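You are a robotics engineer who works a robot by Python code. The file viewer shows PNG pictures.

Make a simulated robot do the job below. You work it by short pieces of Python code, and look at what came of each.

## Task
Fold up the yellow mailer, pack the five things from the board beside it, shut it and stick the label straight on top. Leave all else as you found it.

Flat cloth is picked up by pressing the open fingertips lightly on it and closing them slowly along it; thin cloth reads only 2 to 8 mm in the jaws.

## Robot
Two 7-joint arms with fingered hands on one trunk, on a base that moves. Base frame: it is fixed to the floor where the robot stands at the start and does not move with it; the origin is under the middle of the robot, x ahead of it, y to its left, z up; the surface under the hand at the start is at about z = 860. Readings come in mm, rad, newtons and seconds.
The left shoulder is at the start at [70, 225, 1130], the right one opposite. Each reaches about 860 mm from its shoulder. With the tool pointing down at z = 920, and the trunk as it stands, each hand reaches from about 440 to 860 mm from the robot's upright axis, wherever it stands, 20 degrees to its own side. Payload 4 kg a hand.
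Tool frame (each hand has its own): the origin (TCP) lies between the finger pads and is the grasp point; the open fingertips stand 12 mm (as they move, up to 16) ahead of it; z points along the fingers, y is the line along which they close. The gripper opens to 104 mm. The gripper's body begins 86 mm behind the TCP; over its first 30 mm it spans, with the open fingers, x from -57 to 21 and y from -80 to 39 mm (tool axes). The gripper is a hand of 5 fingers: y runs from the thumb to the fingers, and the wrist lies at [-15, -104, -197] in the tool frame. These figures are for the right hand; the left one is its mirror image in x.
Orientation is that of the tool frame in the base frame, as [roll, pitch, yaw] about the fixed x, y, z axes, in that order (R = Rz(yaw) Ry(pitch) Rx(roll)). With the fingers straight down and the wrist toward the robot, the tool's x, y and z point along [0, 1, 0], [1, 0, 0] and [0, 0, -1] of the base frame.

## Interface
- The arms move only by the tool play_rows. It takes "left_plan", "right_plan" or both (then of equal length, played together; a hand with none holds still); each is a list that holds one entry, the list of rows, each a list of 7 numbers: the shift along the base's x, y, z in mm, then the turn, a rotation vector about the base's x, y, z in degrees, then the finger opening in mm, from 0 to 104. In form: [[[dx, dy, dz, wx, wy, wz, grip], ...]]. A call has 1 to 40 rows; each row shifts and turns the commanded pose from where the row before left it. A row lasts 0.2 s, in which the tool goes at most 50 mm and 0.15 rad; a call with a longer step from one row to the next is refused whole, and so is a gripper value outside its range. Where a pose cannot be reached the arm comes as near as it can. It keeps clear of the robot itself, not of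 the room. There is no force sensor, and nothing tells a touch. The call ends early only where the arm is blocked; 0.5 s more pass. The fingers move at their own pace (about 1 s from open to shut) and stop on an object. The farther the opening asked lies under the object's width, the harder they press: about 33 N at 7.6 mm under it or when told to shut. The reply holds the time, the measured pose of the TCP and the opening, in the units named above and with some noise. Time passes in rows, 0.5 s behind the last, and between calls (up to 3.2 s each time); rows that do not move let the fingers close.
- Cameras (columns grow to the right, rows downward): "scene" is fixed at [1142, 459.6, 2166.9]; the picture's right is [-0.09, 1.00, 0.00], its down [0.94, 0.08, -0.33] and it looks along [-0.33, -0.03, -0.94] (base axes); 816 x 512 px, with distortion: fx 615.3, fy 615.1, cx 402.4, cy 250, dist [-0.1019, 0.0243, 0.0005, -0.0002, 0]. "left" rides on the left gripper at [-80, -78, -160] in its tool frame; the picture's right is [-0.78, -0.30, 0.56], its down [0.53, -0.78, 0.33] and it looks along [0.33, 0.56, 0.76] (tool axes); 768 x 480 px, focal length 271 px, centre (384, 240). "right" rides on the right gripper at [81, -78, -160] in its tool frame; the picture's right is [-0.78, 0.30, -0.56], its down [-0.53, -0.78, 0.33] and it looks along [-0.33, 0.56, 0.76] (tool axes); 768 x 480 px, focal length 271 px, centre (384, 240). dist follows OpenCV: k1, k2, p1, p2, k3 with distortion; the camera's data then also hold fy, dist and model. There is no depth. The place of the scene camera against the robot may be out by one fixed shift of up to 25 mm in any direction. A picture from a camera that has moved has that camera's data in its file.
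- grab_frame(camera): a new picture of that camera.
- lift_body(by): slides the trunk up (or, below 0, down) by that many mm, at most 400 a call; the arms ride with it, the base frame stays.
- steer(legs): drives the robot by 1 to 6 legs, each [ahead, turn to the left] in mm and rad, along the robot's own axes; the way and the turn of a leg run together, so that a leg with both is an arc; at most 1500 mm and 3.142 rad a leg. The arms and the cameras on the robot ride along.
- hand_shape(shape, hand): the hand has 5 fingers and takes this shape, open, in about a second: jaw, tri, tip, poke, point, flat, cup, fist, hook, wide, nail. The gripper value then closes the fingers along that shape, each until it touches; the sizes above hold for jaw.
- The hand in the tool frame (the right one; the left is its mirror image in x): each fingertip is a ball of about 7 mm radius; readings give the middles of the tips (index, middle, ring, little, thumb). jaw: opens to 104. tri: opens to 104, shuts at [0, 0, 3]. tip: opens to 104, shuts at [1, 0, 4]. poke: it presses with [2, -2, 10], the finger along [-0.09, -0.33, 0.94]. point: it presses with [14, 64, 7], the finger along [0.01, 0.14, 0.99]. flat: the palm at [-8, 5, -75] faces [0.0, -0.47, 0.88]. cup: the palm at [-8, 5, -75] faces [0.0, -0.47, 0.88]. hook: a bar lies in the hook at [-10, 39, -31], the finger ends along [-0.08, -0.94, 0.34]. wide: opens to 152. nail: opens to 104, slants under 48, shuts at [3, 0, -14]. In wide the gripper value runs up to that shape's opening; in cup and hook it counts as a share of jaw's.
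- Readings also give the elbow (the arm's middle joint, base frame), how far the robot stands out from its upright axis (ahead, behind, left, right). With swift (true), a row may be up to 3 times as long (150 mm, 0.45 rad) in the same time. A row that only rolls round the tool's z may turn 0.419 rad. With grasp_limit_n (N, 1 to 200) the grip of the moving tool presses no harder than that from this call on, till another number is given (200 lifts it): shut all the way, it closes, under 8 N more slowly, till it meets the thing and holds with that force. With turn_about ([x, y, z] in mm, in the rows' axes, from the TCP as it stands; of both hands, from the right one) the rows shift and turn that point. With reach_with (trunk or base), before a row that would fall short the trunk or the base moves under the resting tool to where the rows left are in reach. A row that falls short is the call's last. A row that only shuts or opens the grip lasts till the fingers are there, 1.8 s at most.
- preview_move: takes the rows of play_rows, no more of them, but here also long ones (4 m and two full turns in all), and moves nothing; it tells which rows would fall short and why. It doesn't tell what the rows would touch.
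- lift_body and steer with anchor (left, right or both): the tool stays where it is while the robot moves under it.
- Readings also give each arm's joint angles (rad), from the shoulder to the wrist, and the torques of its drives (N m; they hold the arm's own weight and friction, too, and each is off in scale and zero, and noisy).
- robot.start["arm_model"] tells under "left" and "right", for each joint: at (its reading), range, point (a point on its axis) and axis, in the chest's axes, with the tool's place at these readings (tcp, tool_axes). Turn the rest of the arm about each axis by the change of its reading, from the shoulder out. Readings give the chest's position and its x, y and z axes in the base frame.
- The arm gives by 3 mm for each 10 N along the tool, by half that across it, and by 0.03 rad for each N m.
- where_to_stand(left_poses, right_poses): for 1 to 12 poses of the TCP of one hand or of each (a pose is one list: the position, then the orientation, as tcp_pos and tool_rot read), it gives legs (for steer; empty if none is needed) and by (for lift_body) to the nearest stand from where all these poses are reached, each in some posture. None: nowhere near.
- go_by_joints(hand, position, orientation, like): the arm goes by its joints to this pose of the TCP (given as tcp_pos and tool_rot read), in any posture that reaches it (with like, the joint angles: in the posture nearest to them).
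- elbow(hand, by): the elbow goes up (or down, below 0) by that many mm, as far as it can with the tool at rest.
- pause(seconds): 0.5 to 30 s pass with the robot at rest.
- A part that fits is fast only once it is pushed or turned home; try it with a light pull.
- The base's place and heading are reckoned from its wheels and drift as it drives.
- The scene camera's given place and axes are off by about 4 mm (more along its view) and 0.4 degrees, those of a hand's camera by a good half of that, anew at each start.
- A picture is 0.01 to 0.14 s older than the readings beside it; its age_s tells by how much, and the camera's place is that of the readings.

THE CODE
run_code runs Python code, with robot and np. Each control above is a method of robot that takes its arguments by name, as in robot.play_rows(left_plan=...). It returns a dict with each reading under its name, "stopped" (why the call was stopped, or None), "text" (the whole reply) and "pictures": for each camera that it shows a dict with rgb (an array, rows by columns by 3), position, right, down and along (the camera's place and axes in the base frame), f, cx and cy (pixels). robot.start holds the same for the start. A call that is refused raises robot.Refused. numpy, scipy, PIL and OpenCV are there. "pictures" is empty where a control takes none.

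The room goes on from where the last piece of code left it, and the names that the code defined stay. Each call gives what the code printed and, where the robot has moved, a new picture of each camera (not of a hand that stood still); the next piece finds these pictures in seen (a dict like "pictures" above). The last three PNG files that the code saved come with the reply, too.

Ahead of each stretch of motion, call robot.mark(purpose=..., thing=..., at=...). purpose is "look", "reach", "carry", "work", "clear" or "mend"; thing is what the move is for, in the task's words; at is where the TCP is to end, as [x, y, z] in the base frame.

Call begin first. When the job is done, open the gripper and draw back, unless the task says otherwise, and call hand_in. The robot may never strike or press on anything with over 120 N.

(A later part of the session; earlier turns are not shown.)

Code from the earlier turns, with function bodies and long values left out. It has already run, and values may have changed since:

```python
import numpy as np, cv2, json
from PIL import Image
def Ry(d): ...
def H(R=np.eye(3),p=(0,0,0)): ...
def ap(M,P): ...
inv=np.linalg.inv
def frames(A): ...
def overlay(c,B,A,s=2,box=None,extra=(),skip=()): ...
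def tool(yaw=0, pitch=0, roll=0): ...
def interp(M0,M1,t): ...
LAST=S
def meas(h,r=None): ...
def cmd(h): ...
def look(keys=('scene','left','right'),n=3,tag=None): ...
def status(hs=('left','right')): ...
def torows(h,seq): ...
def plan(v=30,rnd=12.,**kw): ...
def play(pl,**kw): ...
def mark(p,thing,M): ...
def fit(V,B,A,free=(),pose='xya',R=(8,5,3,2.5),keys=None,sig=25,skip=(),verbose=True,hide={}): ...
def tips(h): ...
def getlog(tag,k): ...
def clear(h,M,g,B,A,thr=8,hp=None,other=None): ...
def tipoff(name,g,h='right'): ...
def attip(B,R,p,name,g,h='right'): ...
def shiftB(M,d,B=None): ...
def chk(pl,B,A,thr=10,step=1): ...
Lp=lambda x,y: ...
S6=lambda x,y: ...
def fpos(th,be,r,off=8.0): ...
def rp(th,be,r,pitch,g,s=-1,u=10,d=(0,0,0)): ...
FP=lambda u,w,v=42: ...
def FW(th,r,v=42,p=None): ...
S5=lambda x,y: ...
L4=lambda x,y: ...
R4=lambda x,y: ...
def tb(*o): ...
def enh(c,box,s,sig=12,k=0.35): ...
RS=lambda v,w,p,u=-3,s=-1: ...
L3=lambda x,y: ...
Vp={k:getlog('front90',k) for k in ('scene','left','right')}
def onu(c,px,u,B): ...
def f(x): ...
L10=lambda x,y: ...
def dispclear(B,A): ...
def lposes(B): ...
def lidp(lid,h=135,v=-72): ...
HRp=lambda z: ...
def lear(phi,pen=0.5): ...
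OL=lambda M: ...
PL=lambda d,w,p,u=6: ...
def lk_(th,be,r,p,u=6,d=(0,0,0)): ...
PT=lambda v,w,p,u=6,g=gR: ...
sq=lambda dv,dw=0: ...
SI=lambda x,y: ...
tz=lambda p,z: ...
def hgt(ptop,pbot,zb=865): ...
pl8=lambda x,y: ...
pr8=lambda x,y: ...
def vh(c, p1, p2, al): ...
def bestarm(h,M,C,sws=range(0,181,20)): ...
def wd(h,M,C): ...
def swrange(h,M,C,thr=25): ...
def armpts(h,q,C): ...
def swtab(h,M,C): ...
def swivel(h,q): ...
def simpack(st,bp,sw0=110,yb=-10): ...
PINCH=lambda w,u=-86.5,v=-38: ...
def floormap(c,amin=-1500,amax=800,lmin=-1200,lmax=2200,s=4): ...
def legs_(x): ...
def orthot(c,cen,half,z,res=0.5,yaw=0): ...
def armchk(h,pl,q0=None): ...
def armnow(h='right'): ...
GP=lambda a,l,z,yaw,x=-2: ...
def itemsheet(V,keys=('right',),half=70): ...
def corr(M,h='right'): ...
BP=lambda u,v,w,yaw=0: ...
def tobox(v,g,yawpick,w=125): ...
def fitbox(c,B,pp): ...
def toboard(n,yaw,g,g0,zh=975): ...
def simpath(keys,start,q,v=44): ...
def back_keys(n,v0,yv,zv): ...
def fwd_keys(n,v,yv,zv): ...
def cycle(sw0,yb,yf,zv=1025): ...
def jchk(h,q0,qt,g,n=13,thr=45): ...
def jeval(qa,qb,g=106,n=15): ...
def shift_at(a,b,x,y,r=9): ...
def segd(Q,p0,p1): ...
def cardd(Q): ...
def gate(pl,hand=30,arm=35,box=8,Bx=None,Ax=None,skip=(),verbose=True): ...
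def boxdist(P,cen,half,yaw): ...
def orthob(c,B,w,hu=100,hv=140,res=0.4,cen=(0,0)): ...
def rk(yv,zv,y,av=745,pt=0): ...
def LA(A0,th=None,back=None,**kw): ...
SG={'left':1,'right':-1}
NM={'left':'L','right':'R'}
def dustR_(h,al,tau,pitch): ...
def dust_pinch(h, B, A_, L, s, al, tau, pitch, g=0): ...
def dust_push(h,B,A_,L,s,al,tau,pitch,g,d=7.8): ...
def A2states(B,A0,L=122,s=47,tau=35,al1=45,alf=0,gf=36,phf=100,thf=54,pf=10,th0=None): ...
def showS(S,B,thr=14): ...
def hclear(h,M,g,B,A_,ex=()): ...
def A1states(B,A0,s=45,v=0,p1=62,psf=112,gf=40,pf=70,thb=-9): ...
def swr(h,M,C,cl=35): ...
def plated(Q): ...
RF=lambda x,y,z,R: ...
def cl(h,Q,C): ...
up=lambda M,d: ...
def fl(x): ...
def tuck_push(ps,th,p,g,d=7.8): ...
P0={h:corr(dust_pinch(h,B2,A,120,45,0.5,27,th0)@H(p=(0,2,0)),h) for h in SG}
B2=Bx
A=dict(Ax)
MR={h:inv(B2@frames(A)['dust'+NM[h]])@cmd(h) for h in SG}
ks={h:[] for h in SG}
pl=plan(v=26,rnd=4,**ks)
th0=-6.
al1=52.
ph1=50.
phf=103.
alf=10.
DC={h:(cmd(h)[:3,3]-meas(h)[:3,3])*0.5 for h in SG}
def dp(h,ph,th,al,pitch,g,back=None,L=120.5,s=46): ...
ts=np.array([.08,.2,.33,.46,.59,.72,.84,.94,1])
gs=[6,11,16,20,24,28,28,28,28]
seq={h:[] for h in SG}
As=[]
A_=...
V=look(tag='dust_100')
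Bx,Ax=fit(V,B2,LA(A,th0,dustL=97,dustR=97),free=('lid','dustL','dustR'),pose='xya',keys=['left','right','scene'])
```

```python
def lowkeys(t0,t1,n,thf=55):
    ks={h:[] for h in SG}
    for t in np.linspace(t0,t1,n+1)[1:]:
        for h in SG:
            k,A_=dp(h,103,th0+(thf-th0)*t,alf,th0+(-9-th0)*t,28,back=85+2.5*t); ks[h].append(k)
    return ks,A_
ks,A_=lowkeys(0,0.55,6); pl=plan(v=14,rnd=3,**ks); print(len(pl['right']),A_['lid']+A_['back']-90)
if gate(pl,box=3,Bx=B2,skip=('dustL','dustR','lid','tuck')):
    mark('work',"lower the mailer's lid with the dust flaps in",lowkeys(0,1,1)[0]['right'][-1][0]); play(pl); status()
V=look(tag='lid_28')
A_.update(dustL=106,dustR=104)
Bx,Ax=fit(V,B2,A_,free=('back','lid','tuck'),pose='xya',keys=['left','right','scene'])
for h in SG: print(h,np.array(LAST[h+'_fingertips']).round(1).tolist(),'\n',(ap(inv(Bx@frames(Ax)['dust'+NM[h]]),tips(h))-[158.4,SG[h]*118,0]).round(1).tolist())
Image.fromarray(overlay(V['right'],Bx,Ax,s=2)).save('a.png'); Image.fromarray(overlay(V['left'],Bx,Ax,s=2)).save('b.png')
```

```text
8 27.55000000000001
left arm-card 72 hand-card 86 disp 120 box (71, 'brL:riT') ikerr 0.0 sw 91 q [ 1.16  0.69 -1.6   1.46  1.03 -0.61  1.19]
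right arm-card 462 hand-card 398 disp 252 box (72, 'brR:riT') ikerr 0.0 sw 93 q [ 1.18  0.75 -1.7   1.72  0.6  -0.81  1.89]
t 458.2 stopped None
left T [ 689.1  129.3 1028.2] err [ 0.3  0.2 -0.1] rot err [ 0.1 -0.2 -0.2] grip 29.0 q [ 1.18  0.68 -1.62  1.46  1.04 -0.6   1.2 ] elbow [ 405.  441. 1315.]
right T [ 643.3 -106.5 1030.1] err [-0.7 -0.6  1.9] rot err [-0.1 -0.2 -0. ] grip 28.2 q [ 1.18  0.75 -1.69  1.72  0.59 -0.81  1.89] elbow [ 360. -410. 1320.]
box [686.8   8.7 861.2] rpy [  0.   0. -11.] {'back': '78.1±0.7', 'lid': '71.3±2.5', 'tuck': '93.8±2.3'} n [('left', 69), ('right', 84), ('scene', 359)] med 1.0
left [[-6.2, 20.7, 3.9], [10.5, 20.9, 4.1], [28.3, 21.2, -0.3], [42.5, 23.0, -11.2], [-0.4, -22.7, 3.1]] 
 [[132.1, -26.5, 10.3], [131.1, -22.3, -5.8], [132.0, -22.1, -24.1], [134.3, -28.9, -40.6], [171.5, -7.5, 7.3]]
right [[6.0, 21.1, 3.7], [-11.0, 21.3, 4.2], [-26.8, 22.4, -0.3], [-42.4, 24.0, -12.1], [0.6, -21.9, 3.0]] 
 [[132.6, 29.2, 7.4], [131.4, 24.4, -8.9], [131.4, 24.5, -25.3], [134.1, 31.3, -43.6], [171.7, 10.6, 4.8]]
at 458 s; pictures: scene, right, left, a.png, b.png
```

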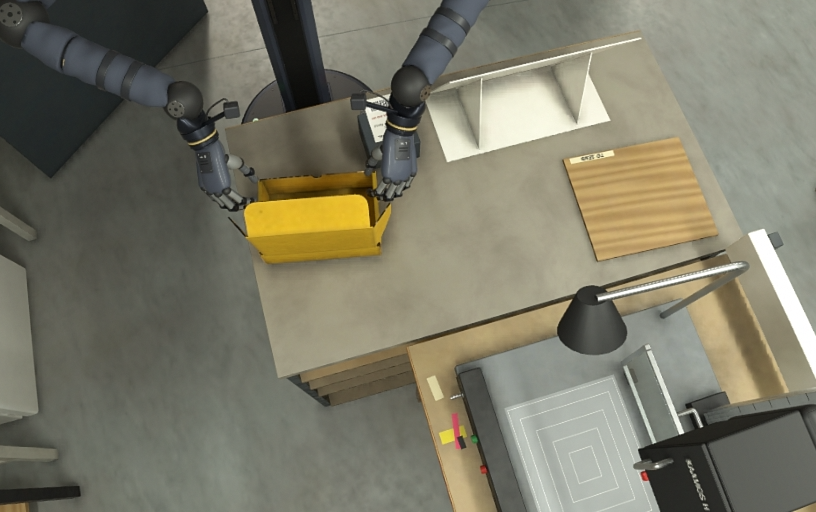

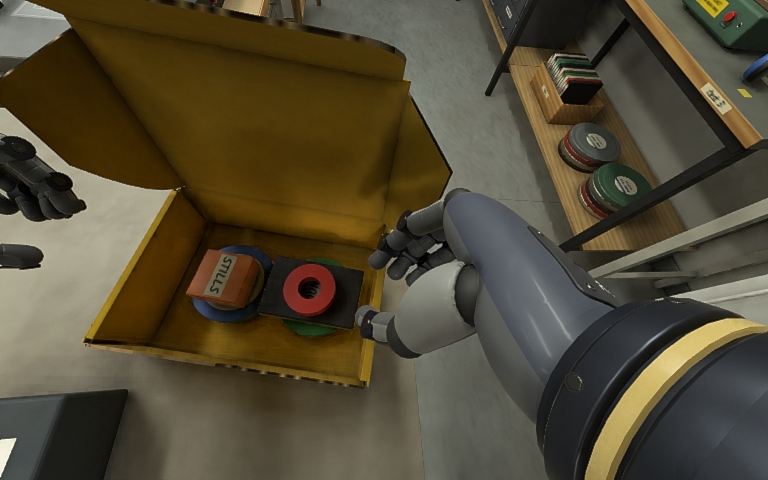

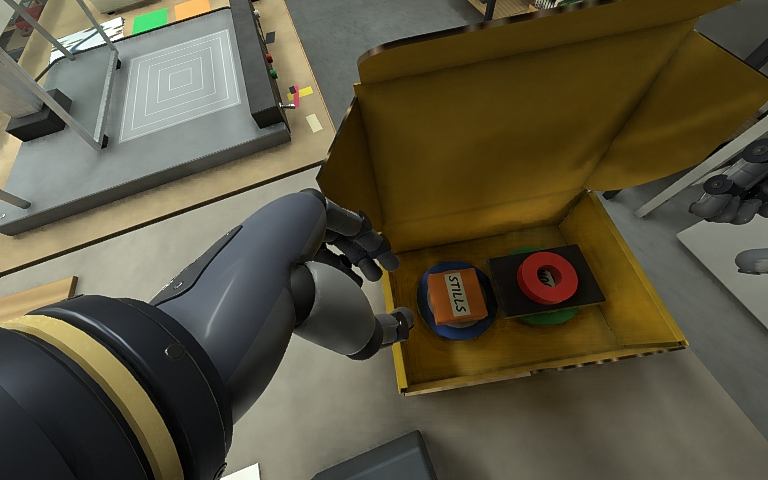

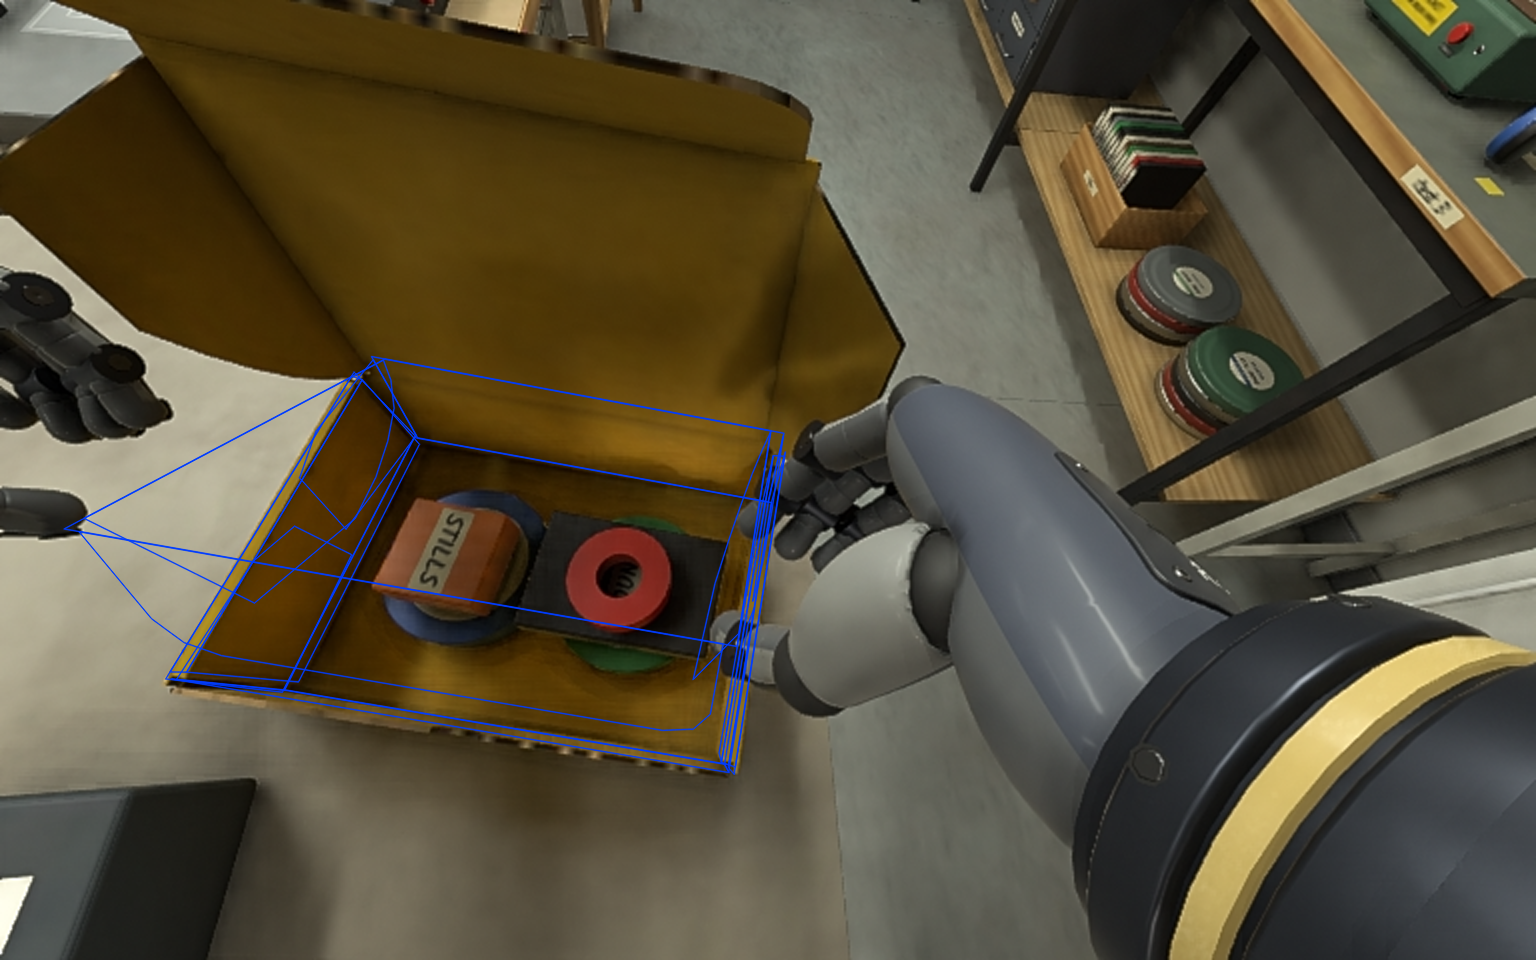

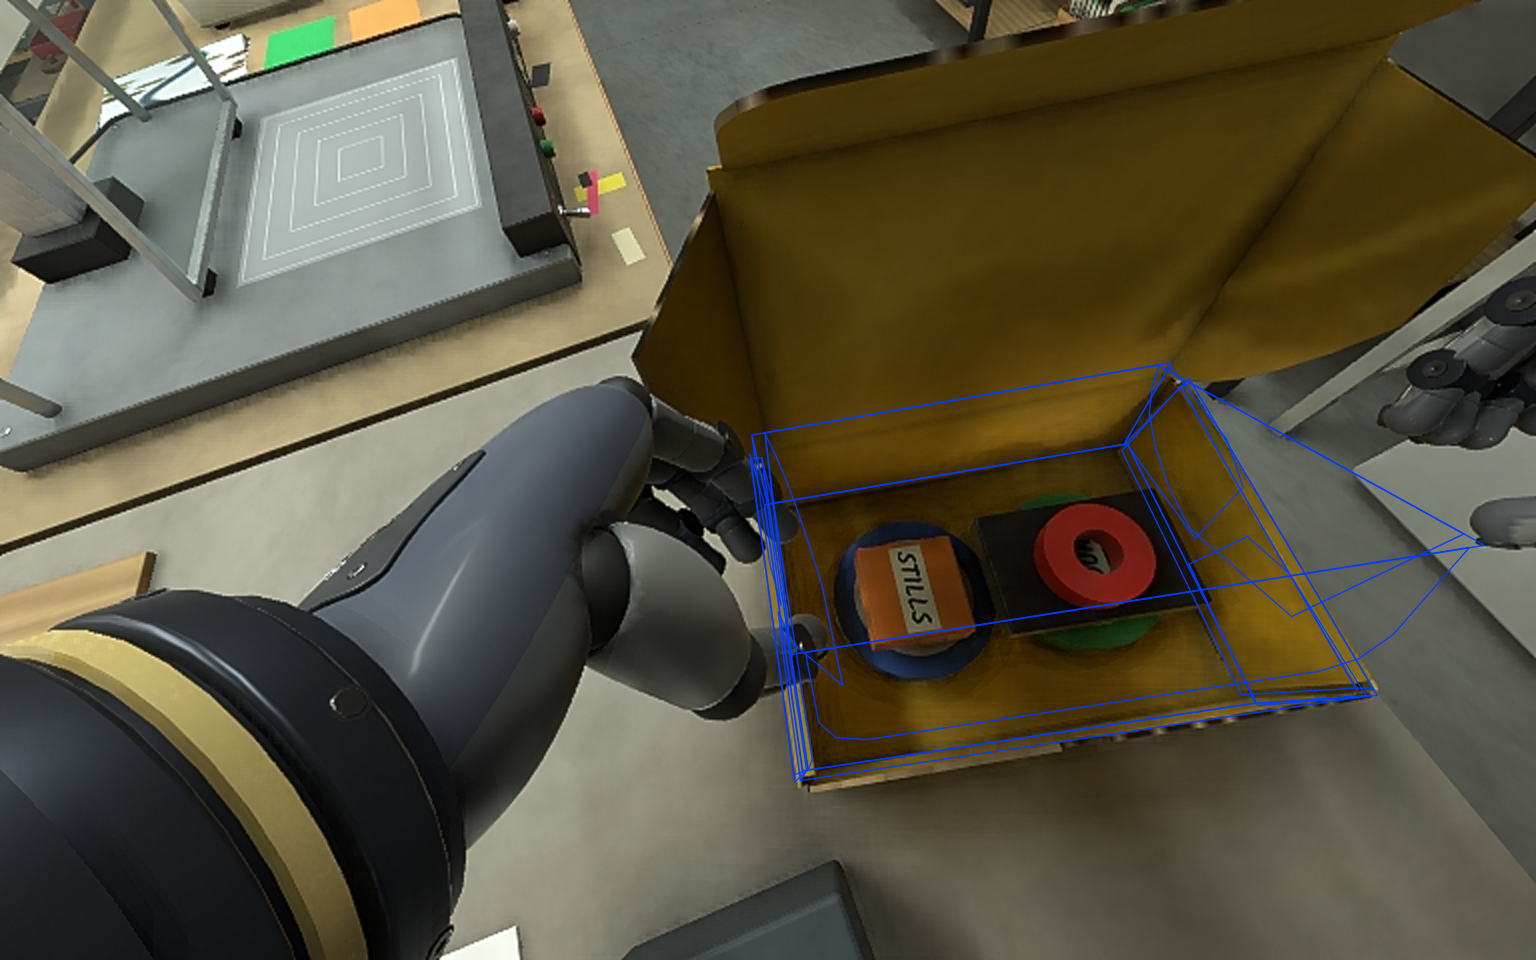

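```python
Bx,Ax=fit(V,B2,LA(A,-5,dustL=55,dustR=55,tuck=52),free=('back','lid','tuck','dustL','dustR','front'),pose='xya',keys=['left','right'])
Bx,Ax=fit(V,B2,LA(A,-5,dustL=55,dustR=55,tuck=52),free=('lid','tuck','dustL','dustR','front'),pose='xya',keys=['left','right'])
Bs,As=fit(V,B2,LA(A,-5,dustL=55,dustR=55,tuck=52),free=('lid','tuck','dustL','dustR'),pose='xya',keys=['scene'])
Vp=getlog('pre_dust'); fit(Vp,B2,LA(A,-5,dustL=0,dustR=0,tuck=52),free=('lid','tuck','dustL','dustR'),pose='xya',keys=['scene'])
V100=getlog('dust_100')
def crop(c,x0,y0,x1,y1,s=8,gain=1.8): return np.clip(cv2.resize(c['rgb'][y0:y1,x0:x1],None,fx=s,fy=s,interpolation=cv2.INTER_CUBIC)*gain,0,255).astype(np.uint8)
Image.fromarray(np.hstack([crop(V['right'],140,150,230,240),crop(V['left'],550,150,640,240)])).save('a.png')
Image.fromarray(np.vstack([np.hstack([crop(V100['right'],120,220,210,310),crop(V100['left'],560,220,650,310)]),np.hstack([crop(V100['left'],360,250,450,340),crop(V100['right'],320,240,410,330)])])).save('b.png')
Image.fromarray(np.hstack([overlay(V['right'],Bx,Ax,s=1.5,box=(0,0,480,420)),overlay(V['left'],Bx,Ax,s=1.5,box=(288,0,768,420))])).save('o.png')
```

```text
box [681.4   9.9 861.2] rpy [  0.    0.  -10.1] {'back': '77.7±0.5', 'lid': '7.1±0.8', 'tuck': '52.0±0.7', 'dustL': '56.5±1.2', 'dustR': '53.5±0.6', 'front': '91.8±0.2'} n [('left', 175), ('right', 199)] med 0.67
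box [690.7   8.  861.2] rpy [  0.    0.  -10.3] {'lid': '0.1±0.5', 'tuck': '52.8±0.7', 'dustL': '59.4±0.8', 'dustR': '54.4±0.5', 'front': '84.5±0.6'} n [('left', 126), ('right', 140)] med 0.79
box [688.4   8.2 861.2] rpy [  0.    0.  -10.3] {'lid': '-2.9±0.4', 'tuck': '55.2±4.6', 'dustL': '56.8±0.8', 'dustR': '81.3±1.3'} n [('scene', 359)] med 0.51
Traceback (most recent call last):
  File "code247", line 4, in <module>
    Vp=getlog('pre_dust'); fit(Vp,B2,LA(A,-5,dustL=0,dustR=0,tuck=52),free=('lid','tuck','dustL','dustR'),pose='xya',keys=['scene'])
TypeError: getlog() missing 1 required positional argument: 'k'
at 458 s; pictures: none, as the robot has not moved
```

```python
gl=lambda tag,ks=('left','right','scene'):{k:getlog(tag,k) for k in ks}
Vp=gl('pre_dust'); fit(Vp,B2,LA(A,-5,dustL=0,dustR=0,tuck=52),free=('lid','tuck','dustL','dustR'),pose='xya',keys=['scene'])
V100=gl('dust_100'); fit(V100,B2,LA(A,-5,dustL=104,dustR=104,tuck=52),free=('lid','tuck'),pose='xya',keys=['scene'])
def crop(c,x0,y0,x1,y1,s=8,gain=1.8): return np.clip(cv2.resize(c['rgb'][y0:y1,x0:x1],None,fx=s,fy=s,interpolation=cv2.INTER_CUBIC)*gain,0,255).astype(np.uint8)
Image.fromarray(np.hstack([crop(V['right'],140,150,230,240),crop(V['left'],550,150,640,240)])).save('a.png')
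Image.fromarray(np.vstack([np.hstack([crop(V100['right'],120,220,210,310),crop(V100['left'],560,220,650,310)]),np.hstack([crop(V100['left'],360,250,450,340),crop(V100['right'],320,240,410,330)])])).save('b.png')
Image.fromarray(np.hstack([crop(Vp['scene'],210,160,410,280,4,1.1),crop(V['scene'],210,160,410,280,4,1.1)])).save('o.png')
```

```text
box [689.6   8.3 861.2] rpy [  0.   0. -11.] {'lid': '-0.6±0.3', 'tuck': '49.4±3.5', 'dustL': '2.6±1.2', 'dustR': '-0.8±0.9'} n [('scene', 361)] med 0.53
box [688.2   7.7 861.2] rpy [ 0.   0.  -9.9] {'lid': '-2.2±0.5', 'tuck': '54.8±5.4'} n [('scene', 344)] med 0.73
at 458 s; pictures: a.png, b.png, o.png
```

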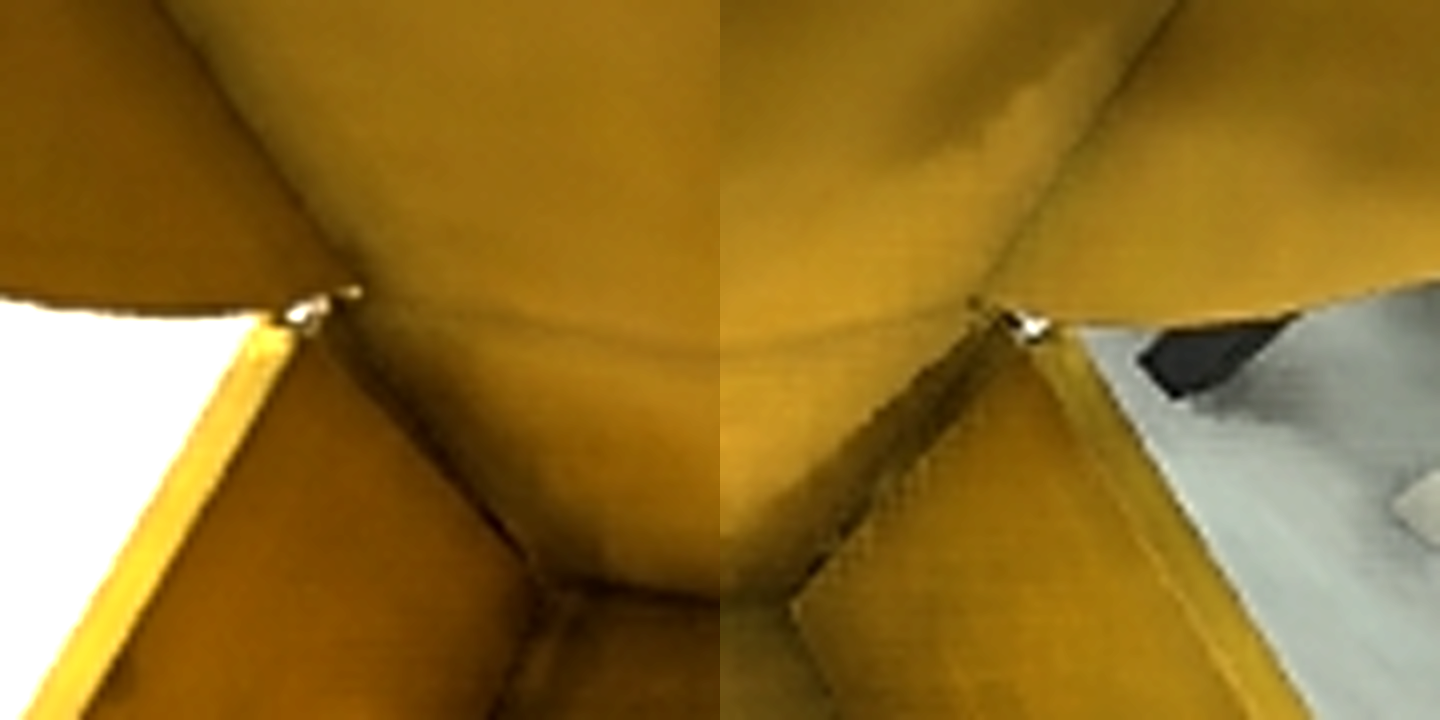

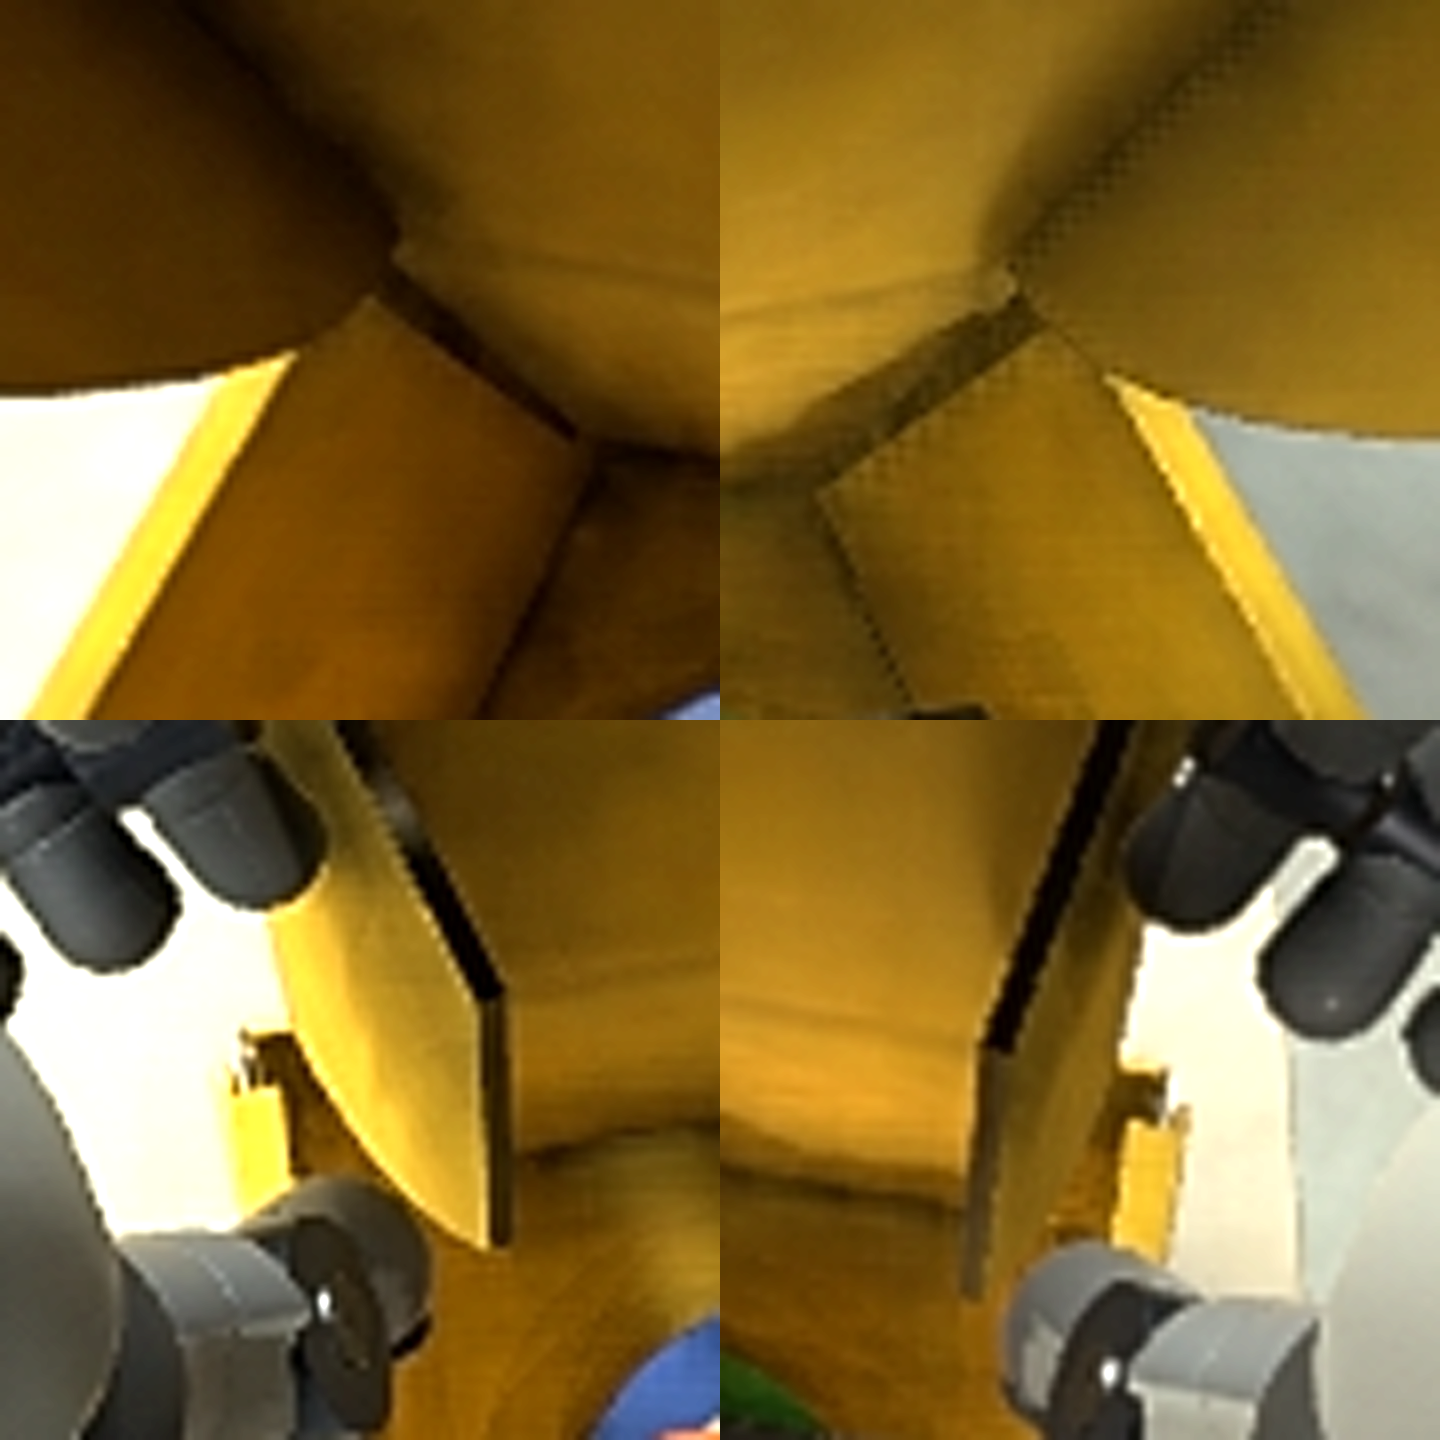

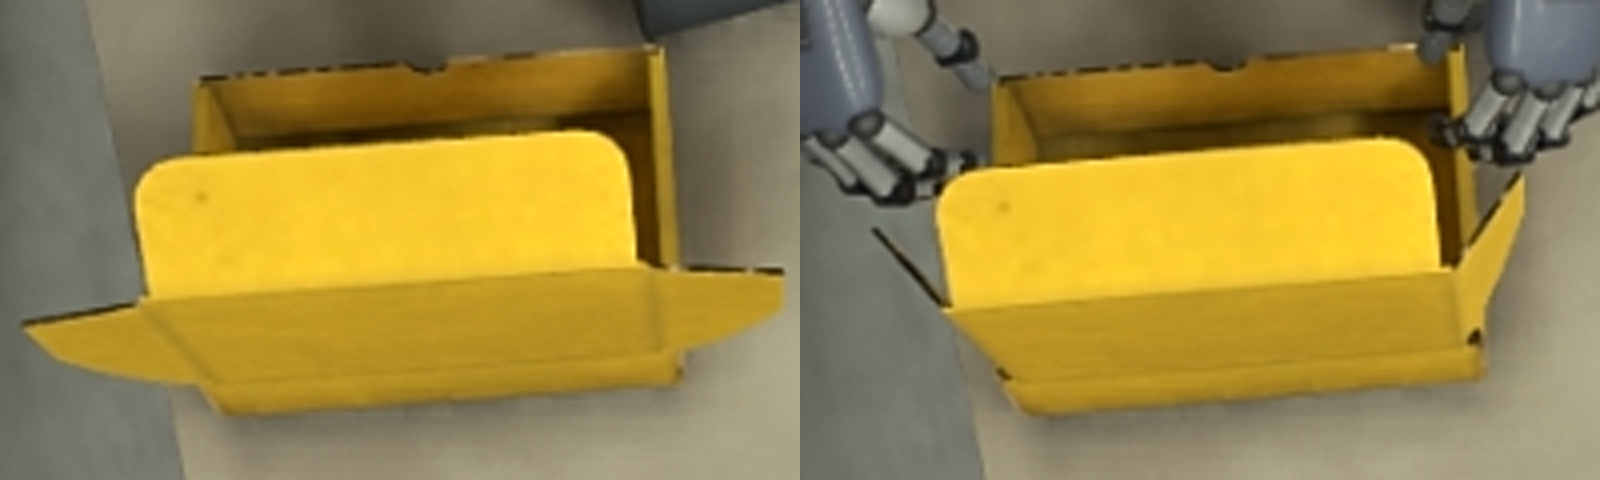

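```python
V=look(tag='re_dust',n=4)
Bx,Ax=fit(V,B2,LA(A,-6,dustL=56,dustR=54,tuck=52),free=('back','lid','tuck','dustL','dustR','front'),pose='xya',keys=['left','right'],sig=4)
Bx,Ax=fit(V,B2,LA(Ax,-6,front=88.5),free=('back','lid','tuck','dustL','dustR'),pose='xya',keys=['left','right'])
Image.fromarray(overlay(V['right'],Bx,Ax,s=2,box=(0,0,500,420))).save('a.png'); Image.fromarray(overlay(V['left'],Bx,Ax,s=2,box=(290,0,768,420))).save('b.png')
```

```text
box [685.4   9.  861.2] rpy [  0.    0.  -10.2] {'back': '80.6±0.6', 'lid': '4.5±0.8', 'tuck': '50.8±0.8', 'dustL': '58.1±0.8', 'dustR': '54.0±0.5', 'front': '88.8±0.5'} n [('left', 140), ('right', 158)] med 0.87
box [685.6   9.  861.2] rpy [  0.    0.  -10.2] {'back': '80.7±0.5', 'lid': '4.4±0.8', 'tuck': '50.9±0.8', 'dustL': '58.2±0.8', 'dustR': '54.0±0.5'} n [('left', 138), ('right', 155)] med 0.83
at 458 s; pictures: a.png, b.png
```

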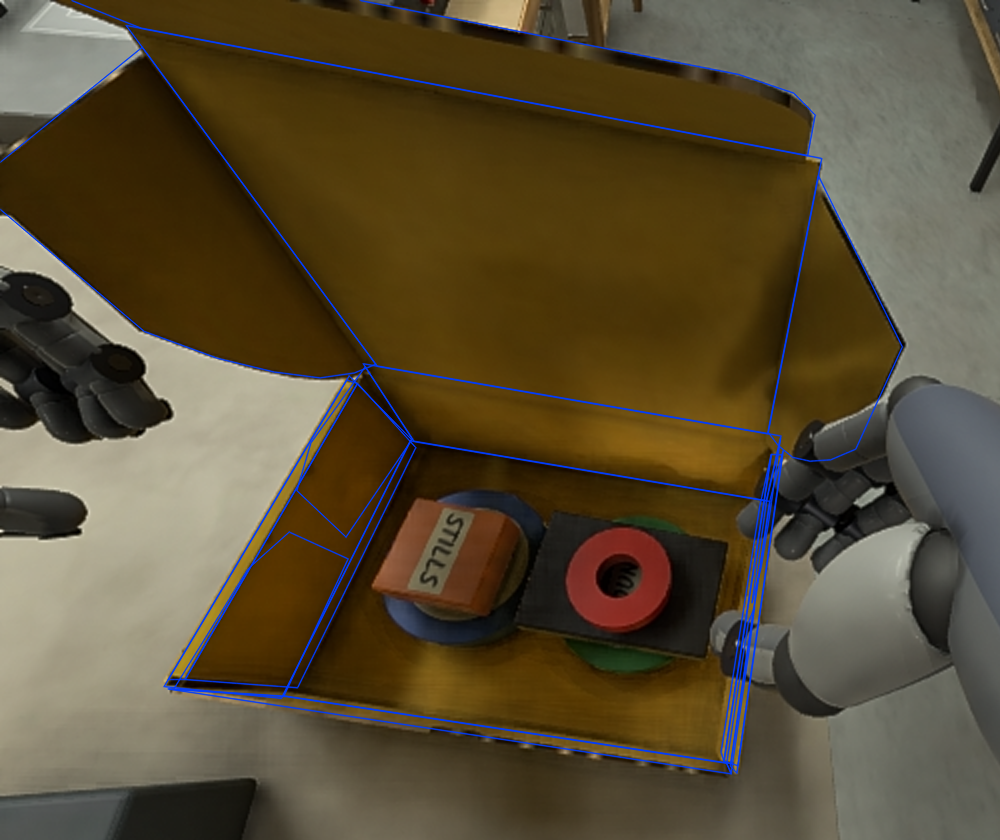

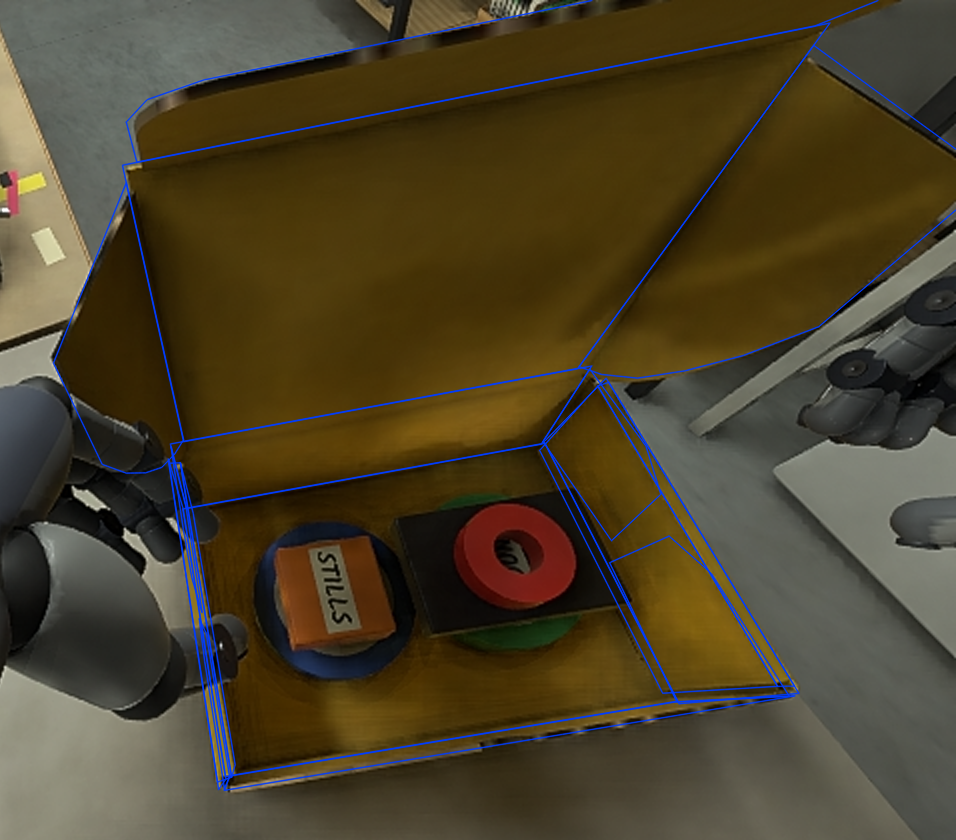

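```python
B2=Bx; A=dict(Ax); th0=A['lid']+A['back']-90; bk0=A['back']; print(th0,bk0)
def strad(ph,th,bk,L,s,g,yaw=16,prel=12,tau=30,d=8.0):
    A_=LA(A,th,bk,dustL=ph,dustR=ph); R=Ry(-th)@tool(yaw,prel,tau)
    return (attip(B2,R,ap(frames(A_)['dustR'],[158.4+L,-(118+s),-d]),'th',g,'right'),g),A_
def lpush(ph,th,bk,L,s,g,al=10,pitch=None,d=7.8):
    A_=LA(A,th,bk,dustL=ph,dustR=ph)
    return (dust_push('left',B2,A_,L,s,al,27,th0 if pitch is None else pitch,g,d=d),g),A_
def lidtips(M,g,A_): return {n:(ap(inv(B2@frames(A_)['lid'])@M,tipoff(n,g,'right'))-[158.4,0,0]).round(1).tolist() for n in ('ix','mi','ri')}
for g in (40,44,48):
  for yaw,prel,tau in [(16,12,30),(20,8,33)]:
    print(g,yaw,prel,tau)
    for ph,s in [(54,44),(70,42),(85,40),(100,38)]:
        (M,_),A_=strad(ph,th0,bk0,120,s,g,yaw,prel,tau); print('   ',ph,clear('right',M,g,B2,A_,thr=12),lidtips(M,g,A_) if ph==100 else '')
```

```text
-4.848030964903273 80.74217737272811
40 16 12 30
    54 dustR:thT-1 
    70 lid:ixT5 dustR:thT-1 
    85 lid:ixT2 tuck:ixM9 dustR:thT-1 
    100 lid:ixT3 tuck:ixP5 dustR:thT-1 {'ix': [133.5, -99.1, -10.9], 'mi': [124.9, -112.6, -16.7], 'ri': [120.5, -127.6, -23.0]}
40 20 8 33
    54 lid:ixT12 dustR:thT-1 
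    70 lid:ixT4 dustR:thT-1 
    85 lid:ixT1 tuck:ixM11 dustR:thT-1 
    100 lid:ixT2 tuck:ixP8 dustR:thT-1 {'ix': [130.1, -95.5, -10.1], 'mi': [120.6, -108.3, -16.2], 'ri': [115.2, -122.6, -23.3]}
44 16 12 30
    54 dustR:thT-1 
    70 lid:ixT8 dustR:thT-1 
    85 lid:ixM6 tuck:ixM10 dustR:thT-1 
    100 lid:ixM6 tuck:ixP7 dustR:thT-1 {'ix': [134.4, -98.0, -14.7], 'mi': [125.7, -111.5, -20.4], 'ri': [121.2, -126.5, -26.8]}
44 20 8 33
    54 dustR:thT-1 
    70 lid:ixT8 dustR:thT-1 
    85 lid:ixT5 dustR:thT-1 
    100 lid:ixT6 tuck:ixP10 dustR:thT-1 {'ix': [130.6, -94.2, -13.9], 'mi': [121.1, -106.9, -19.9], 'ri': [115.7, -121.3, -27.0]}
48 16 12 30
    54 dustR:thT-1 
    70 dustR:thT-1 
    85 lid:ixM9 dustR:thT-1 
    100 lid:ixM9 tuck:ixP10 dustR:thT-1 {'ix': [135.2, -96.9, -18.4], 'mi': [126.5, -110.4, -24.2], 'ri': [122.0, -125.4, -30.6]}
48 20 8 33
    54 dustR:thT-1 
    70 lid:ixT11 dustR:thT-1 
    85 lid:ixT9 dustR:thT-1 
    100 lid:ixT9 dustR:thT-1 {'ix': [131.2, -92.8, -17.6], 'mi': [121.6, -105.5, -23.6], 'ri': [116.2, -119.9, -30.8]}
at 458 s; pictures: none, as the robot has not moved
```

```python
SP=dict(yaw=18,prel=10,tau=32); gR=42; gL=36
kR=[strad(ph,th0,bk0,119,s,gR,**SP)[0] for ph,s in [(56,44),(68,42.5),(80,41),(91,39.5),(101,38)]]
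kL=[lpush(ph,th0,bk0,118,s,gL)[0] for ph,s in [(58,43),(69,41.5),(80,40),(90,38.5),(99,37.5)]]
sh=lambda M,d:shiftB(M,d,B2)
aR=[(sh(interp(cmd('right'),kR[0][0],0.45),(-5,-52,0)),38),(sh(kR[0][0],(4,-36,3)),gR),(sh(kR[0][0],(5,-10,0)),gR)]
aL=[(sh(interp(cmd('left'),kL[0][0],0.45),(-8,45,5)),34),(sh(kL[0][0],(4,36,3)),gL),(sh(kL[0][0],(5,10,0)),gL)]
pl1=plan(v=26,rnd=8,right=aR,left=aL); chk(pl1,B2,A,thr=20)
ok=gate(pl1,box=3,Bx=B2)
```

```text
0  | r [ -14. -128.  169.]  | l [-16. 126. 169.] 
1  | r [  -3. -142.  172.] dustR:ixP16 | l [-11. 138. 173.] 
2  | r [  10. -159.  176.] dustR:ixM6 | l [ -5. 153. 178.] 
3  | r [  24. -175.  180.] dustR:ixT3 | l [  1. 168. 182.] 
4  | r [  42. -181.  185.] dustR:ixT13 | l [ 10. 178. 187.] dustL:ixT20
5  | r [  64. -180.  191.]  | l [ 26. 182. 191.] dustL:ixT18
6  | r [  85. -179.  196.] dustR:thT19 | l [ 42. 184. 196.] 
7  | r [ 103. -175.  201.]  | l [ 52. 179. 198.] 
8  | r [ 107. -162.  200.] dustR:thT16 | l [ 53. 167. 197.] dustL:ixT17
9  | r [ 107. -152.  199.] dustR:thT9 | l [ 54. 160. 196.] dustL:ixT11
right arm-card 474 hand-card 409 disp 261 box (3, 'dustR:ixT') ikerr 0.0 sw 85 q [ 1.11  0.63 -1.4   1.01  1.96 -0.49 -0.06]
left arm-card 72 hand-card 80 disp 123 box (11, 'dustL:ixT') ikerr 0.0 sw 91 q [ 1.24  0.6  -1.58  1.16  1.36 -0.57  0.82]
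at 458 s; pictures: scene
```

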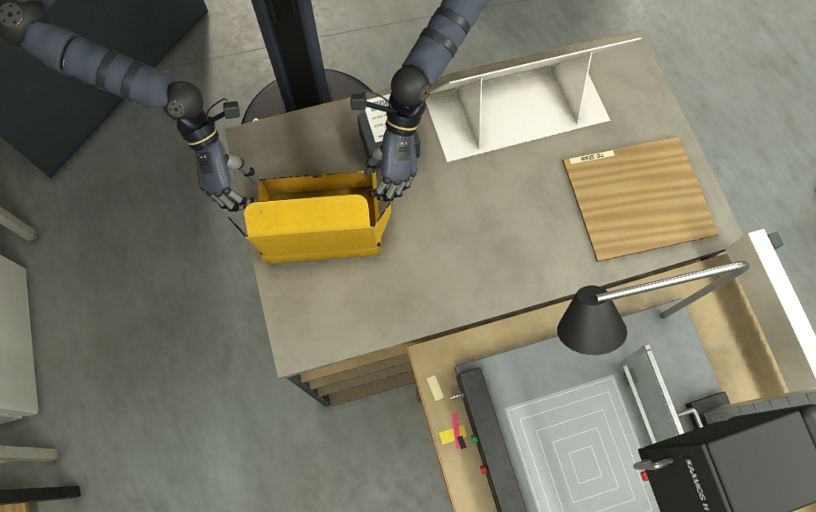

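```python
aR[0]=(sh(interp(cmd('right'),kR[0][0],0.4),(-16,-64,0)),38)
pl1=plan(v=28,rnd=8,right=aR,left=aL)
if gate(pl1,box=7,Bx=B2):
    pl={'right':pl1['right']+kR+[kR[-1]],'left':pl1['left']+kL+[kL[-1]]}
    for h in pl: print([np.round(r[:3],1).tolist() for r in torows(h,pl[h])][-7:])
    mark('mend',"mailer's dust flaps",kR[-1][0]); play(pl); status()
V=look(tag='dust_100b')
A_=LA(A,th0,bk0,dustL=102,dustR=101)
Bx,Ax=fit(V,B2,A_,free=('lid','dustL','dustR'),pose='xya',keys=['left','right','scene'])
for h in SG: print(h,np.array(LAST[h+'_fingertips']).round(1).tolist(),'\n',(ap(inv(B2@frames(A_)['dust'+NM[h]]),tips(h))-[158.4,SG[h]*118,0]).round(1).tolist())
print((ap(inv(B2@frames(A_)['lid']),tips('right'))-[158.4,0,0]).round(1).tolist())
Image.fromarray(overlay(V['right'],B2,A_,s=2)).save('a.png'); Image.fromarray(overlay(V['left'],B2,A_,s=2)).save('b.png')
```

```text
right arm-card 476 hand-card 410 disp 263 box (9, 'dustR:thT') ikerr 0.0 sw 86 q [ 1.12  0.63 -1.41  1.01  1.98 -0.49 -0.07]
left arm-card 72 hand-card 80 disp 123 box (11, 'dustL:ixT') ikerr 0.0 sw 91 q [ 1.24  0.6  -1.58  1.16  1.36 -0.57  0.82]
[[-1.3, 10.4, -1.2], [-6.6, 9.0, 0.0], [-5.7, 7.0, 0.4], [-4.0, 7.8, 0.2], [-1.9, 7.5, 0.1], [-0.4, 6.7, -0.1], [0.0, 0.0, 0.0]]
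[[1.6, -7.2, -0.8], [-3.2, -10.7, 0.0], [-2.3, -7.8, 0.3], [-0.8, -7.8, 0.2], [0.7, -6.8, 0.0], [1.3, -5.8, -0.0], [0.0, 0.0, 0.0]]
t 462.2 stopped None
left T [ 749.1  123.7 1059. ] err [-0.9  1.4  1.4] rot err [ 0.3  0.  -0.1] grip 34.3 q [ 1.27  0.58 -1.64  1.25  1.21 -0.58  1.04] elbow [ 429.  412. 1329.]
right T [ 761.5 -119.3 1063.1] err [ 1.9 -1.1  2.2] rot err [0.  0.  0.2] grip 42.1 q [ 1.21  0.6  -1.6   1.08  1.97 -0.38  0.08] elbow [ 390. -371. 1314.]
box [687.9   9.3 861.2] rpy [  0.    0.  -10.5] {'lid': '6.2±0.1', 'dustL': '95.5±1.0', 'dustR': '96.3±0.6'} n [('left', 225), ('right', 233), ('scene', 326)] med 0.97
left [[-5.6, 24.1, 3.5], [11.1, 25.6, 3.7], [28.0, 24.8, 0.0], [43.3, 26.6, -11.7], [0.0, -24.4, 2.7]] 
 [[119.5, 38.3, -12.0], [111.6, 36.3, -26.6], [107.0, 36.4, -43.3], [110.3, 33.9, -62.2], [117.6, 86.6, -19.1]]
right [[5.4, 28.2, 2.8], [-10.9, 27.4, 4.2], [-26.9, 27.8, 0.0], [-42.2, 29.9, -12.8], [-0.8, -30.0, 3.5]] 
 [[134.1, 10.3, 22.0], [124.3, 17.5, 11.0], [119.6, 26.3, -2.1], [122.6, 37.3, -18.6], [120.2, -36.7, -9.9]]
[[134.1, -98.4, -14.3], [124.3, -110.5, -19.3], [119.6, -125.1, -25.4], [122.6, -143.4, -33.1], [120.2, -120.7, 37.9]]
at 462 s; pictures: scene, right, left, a.png, b.png
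```

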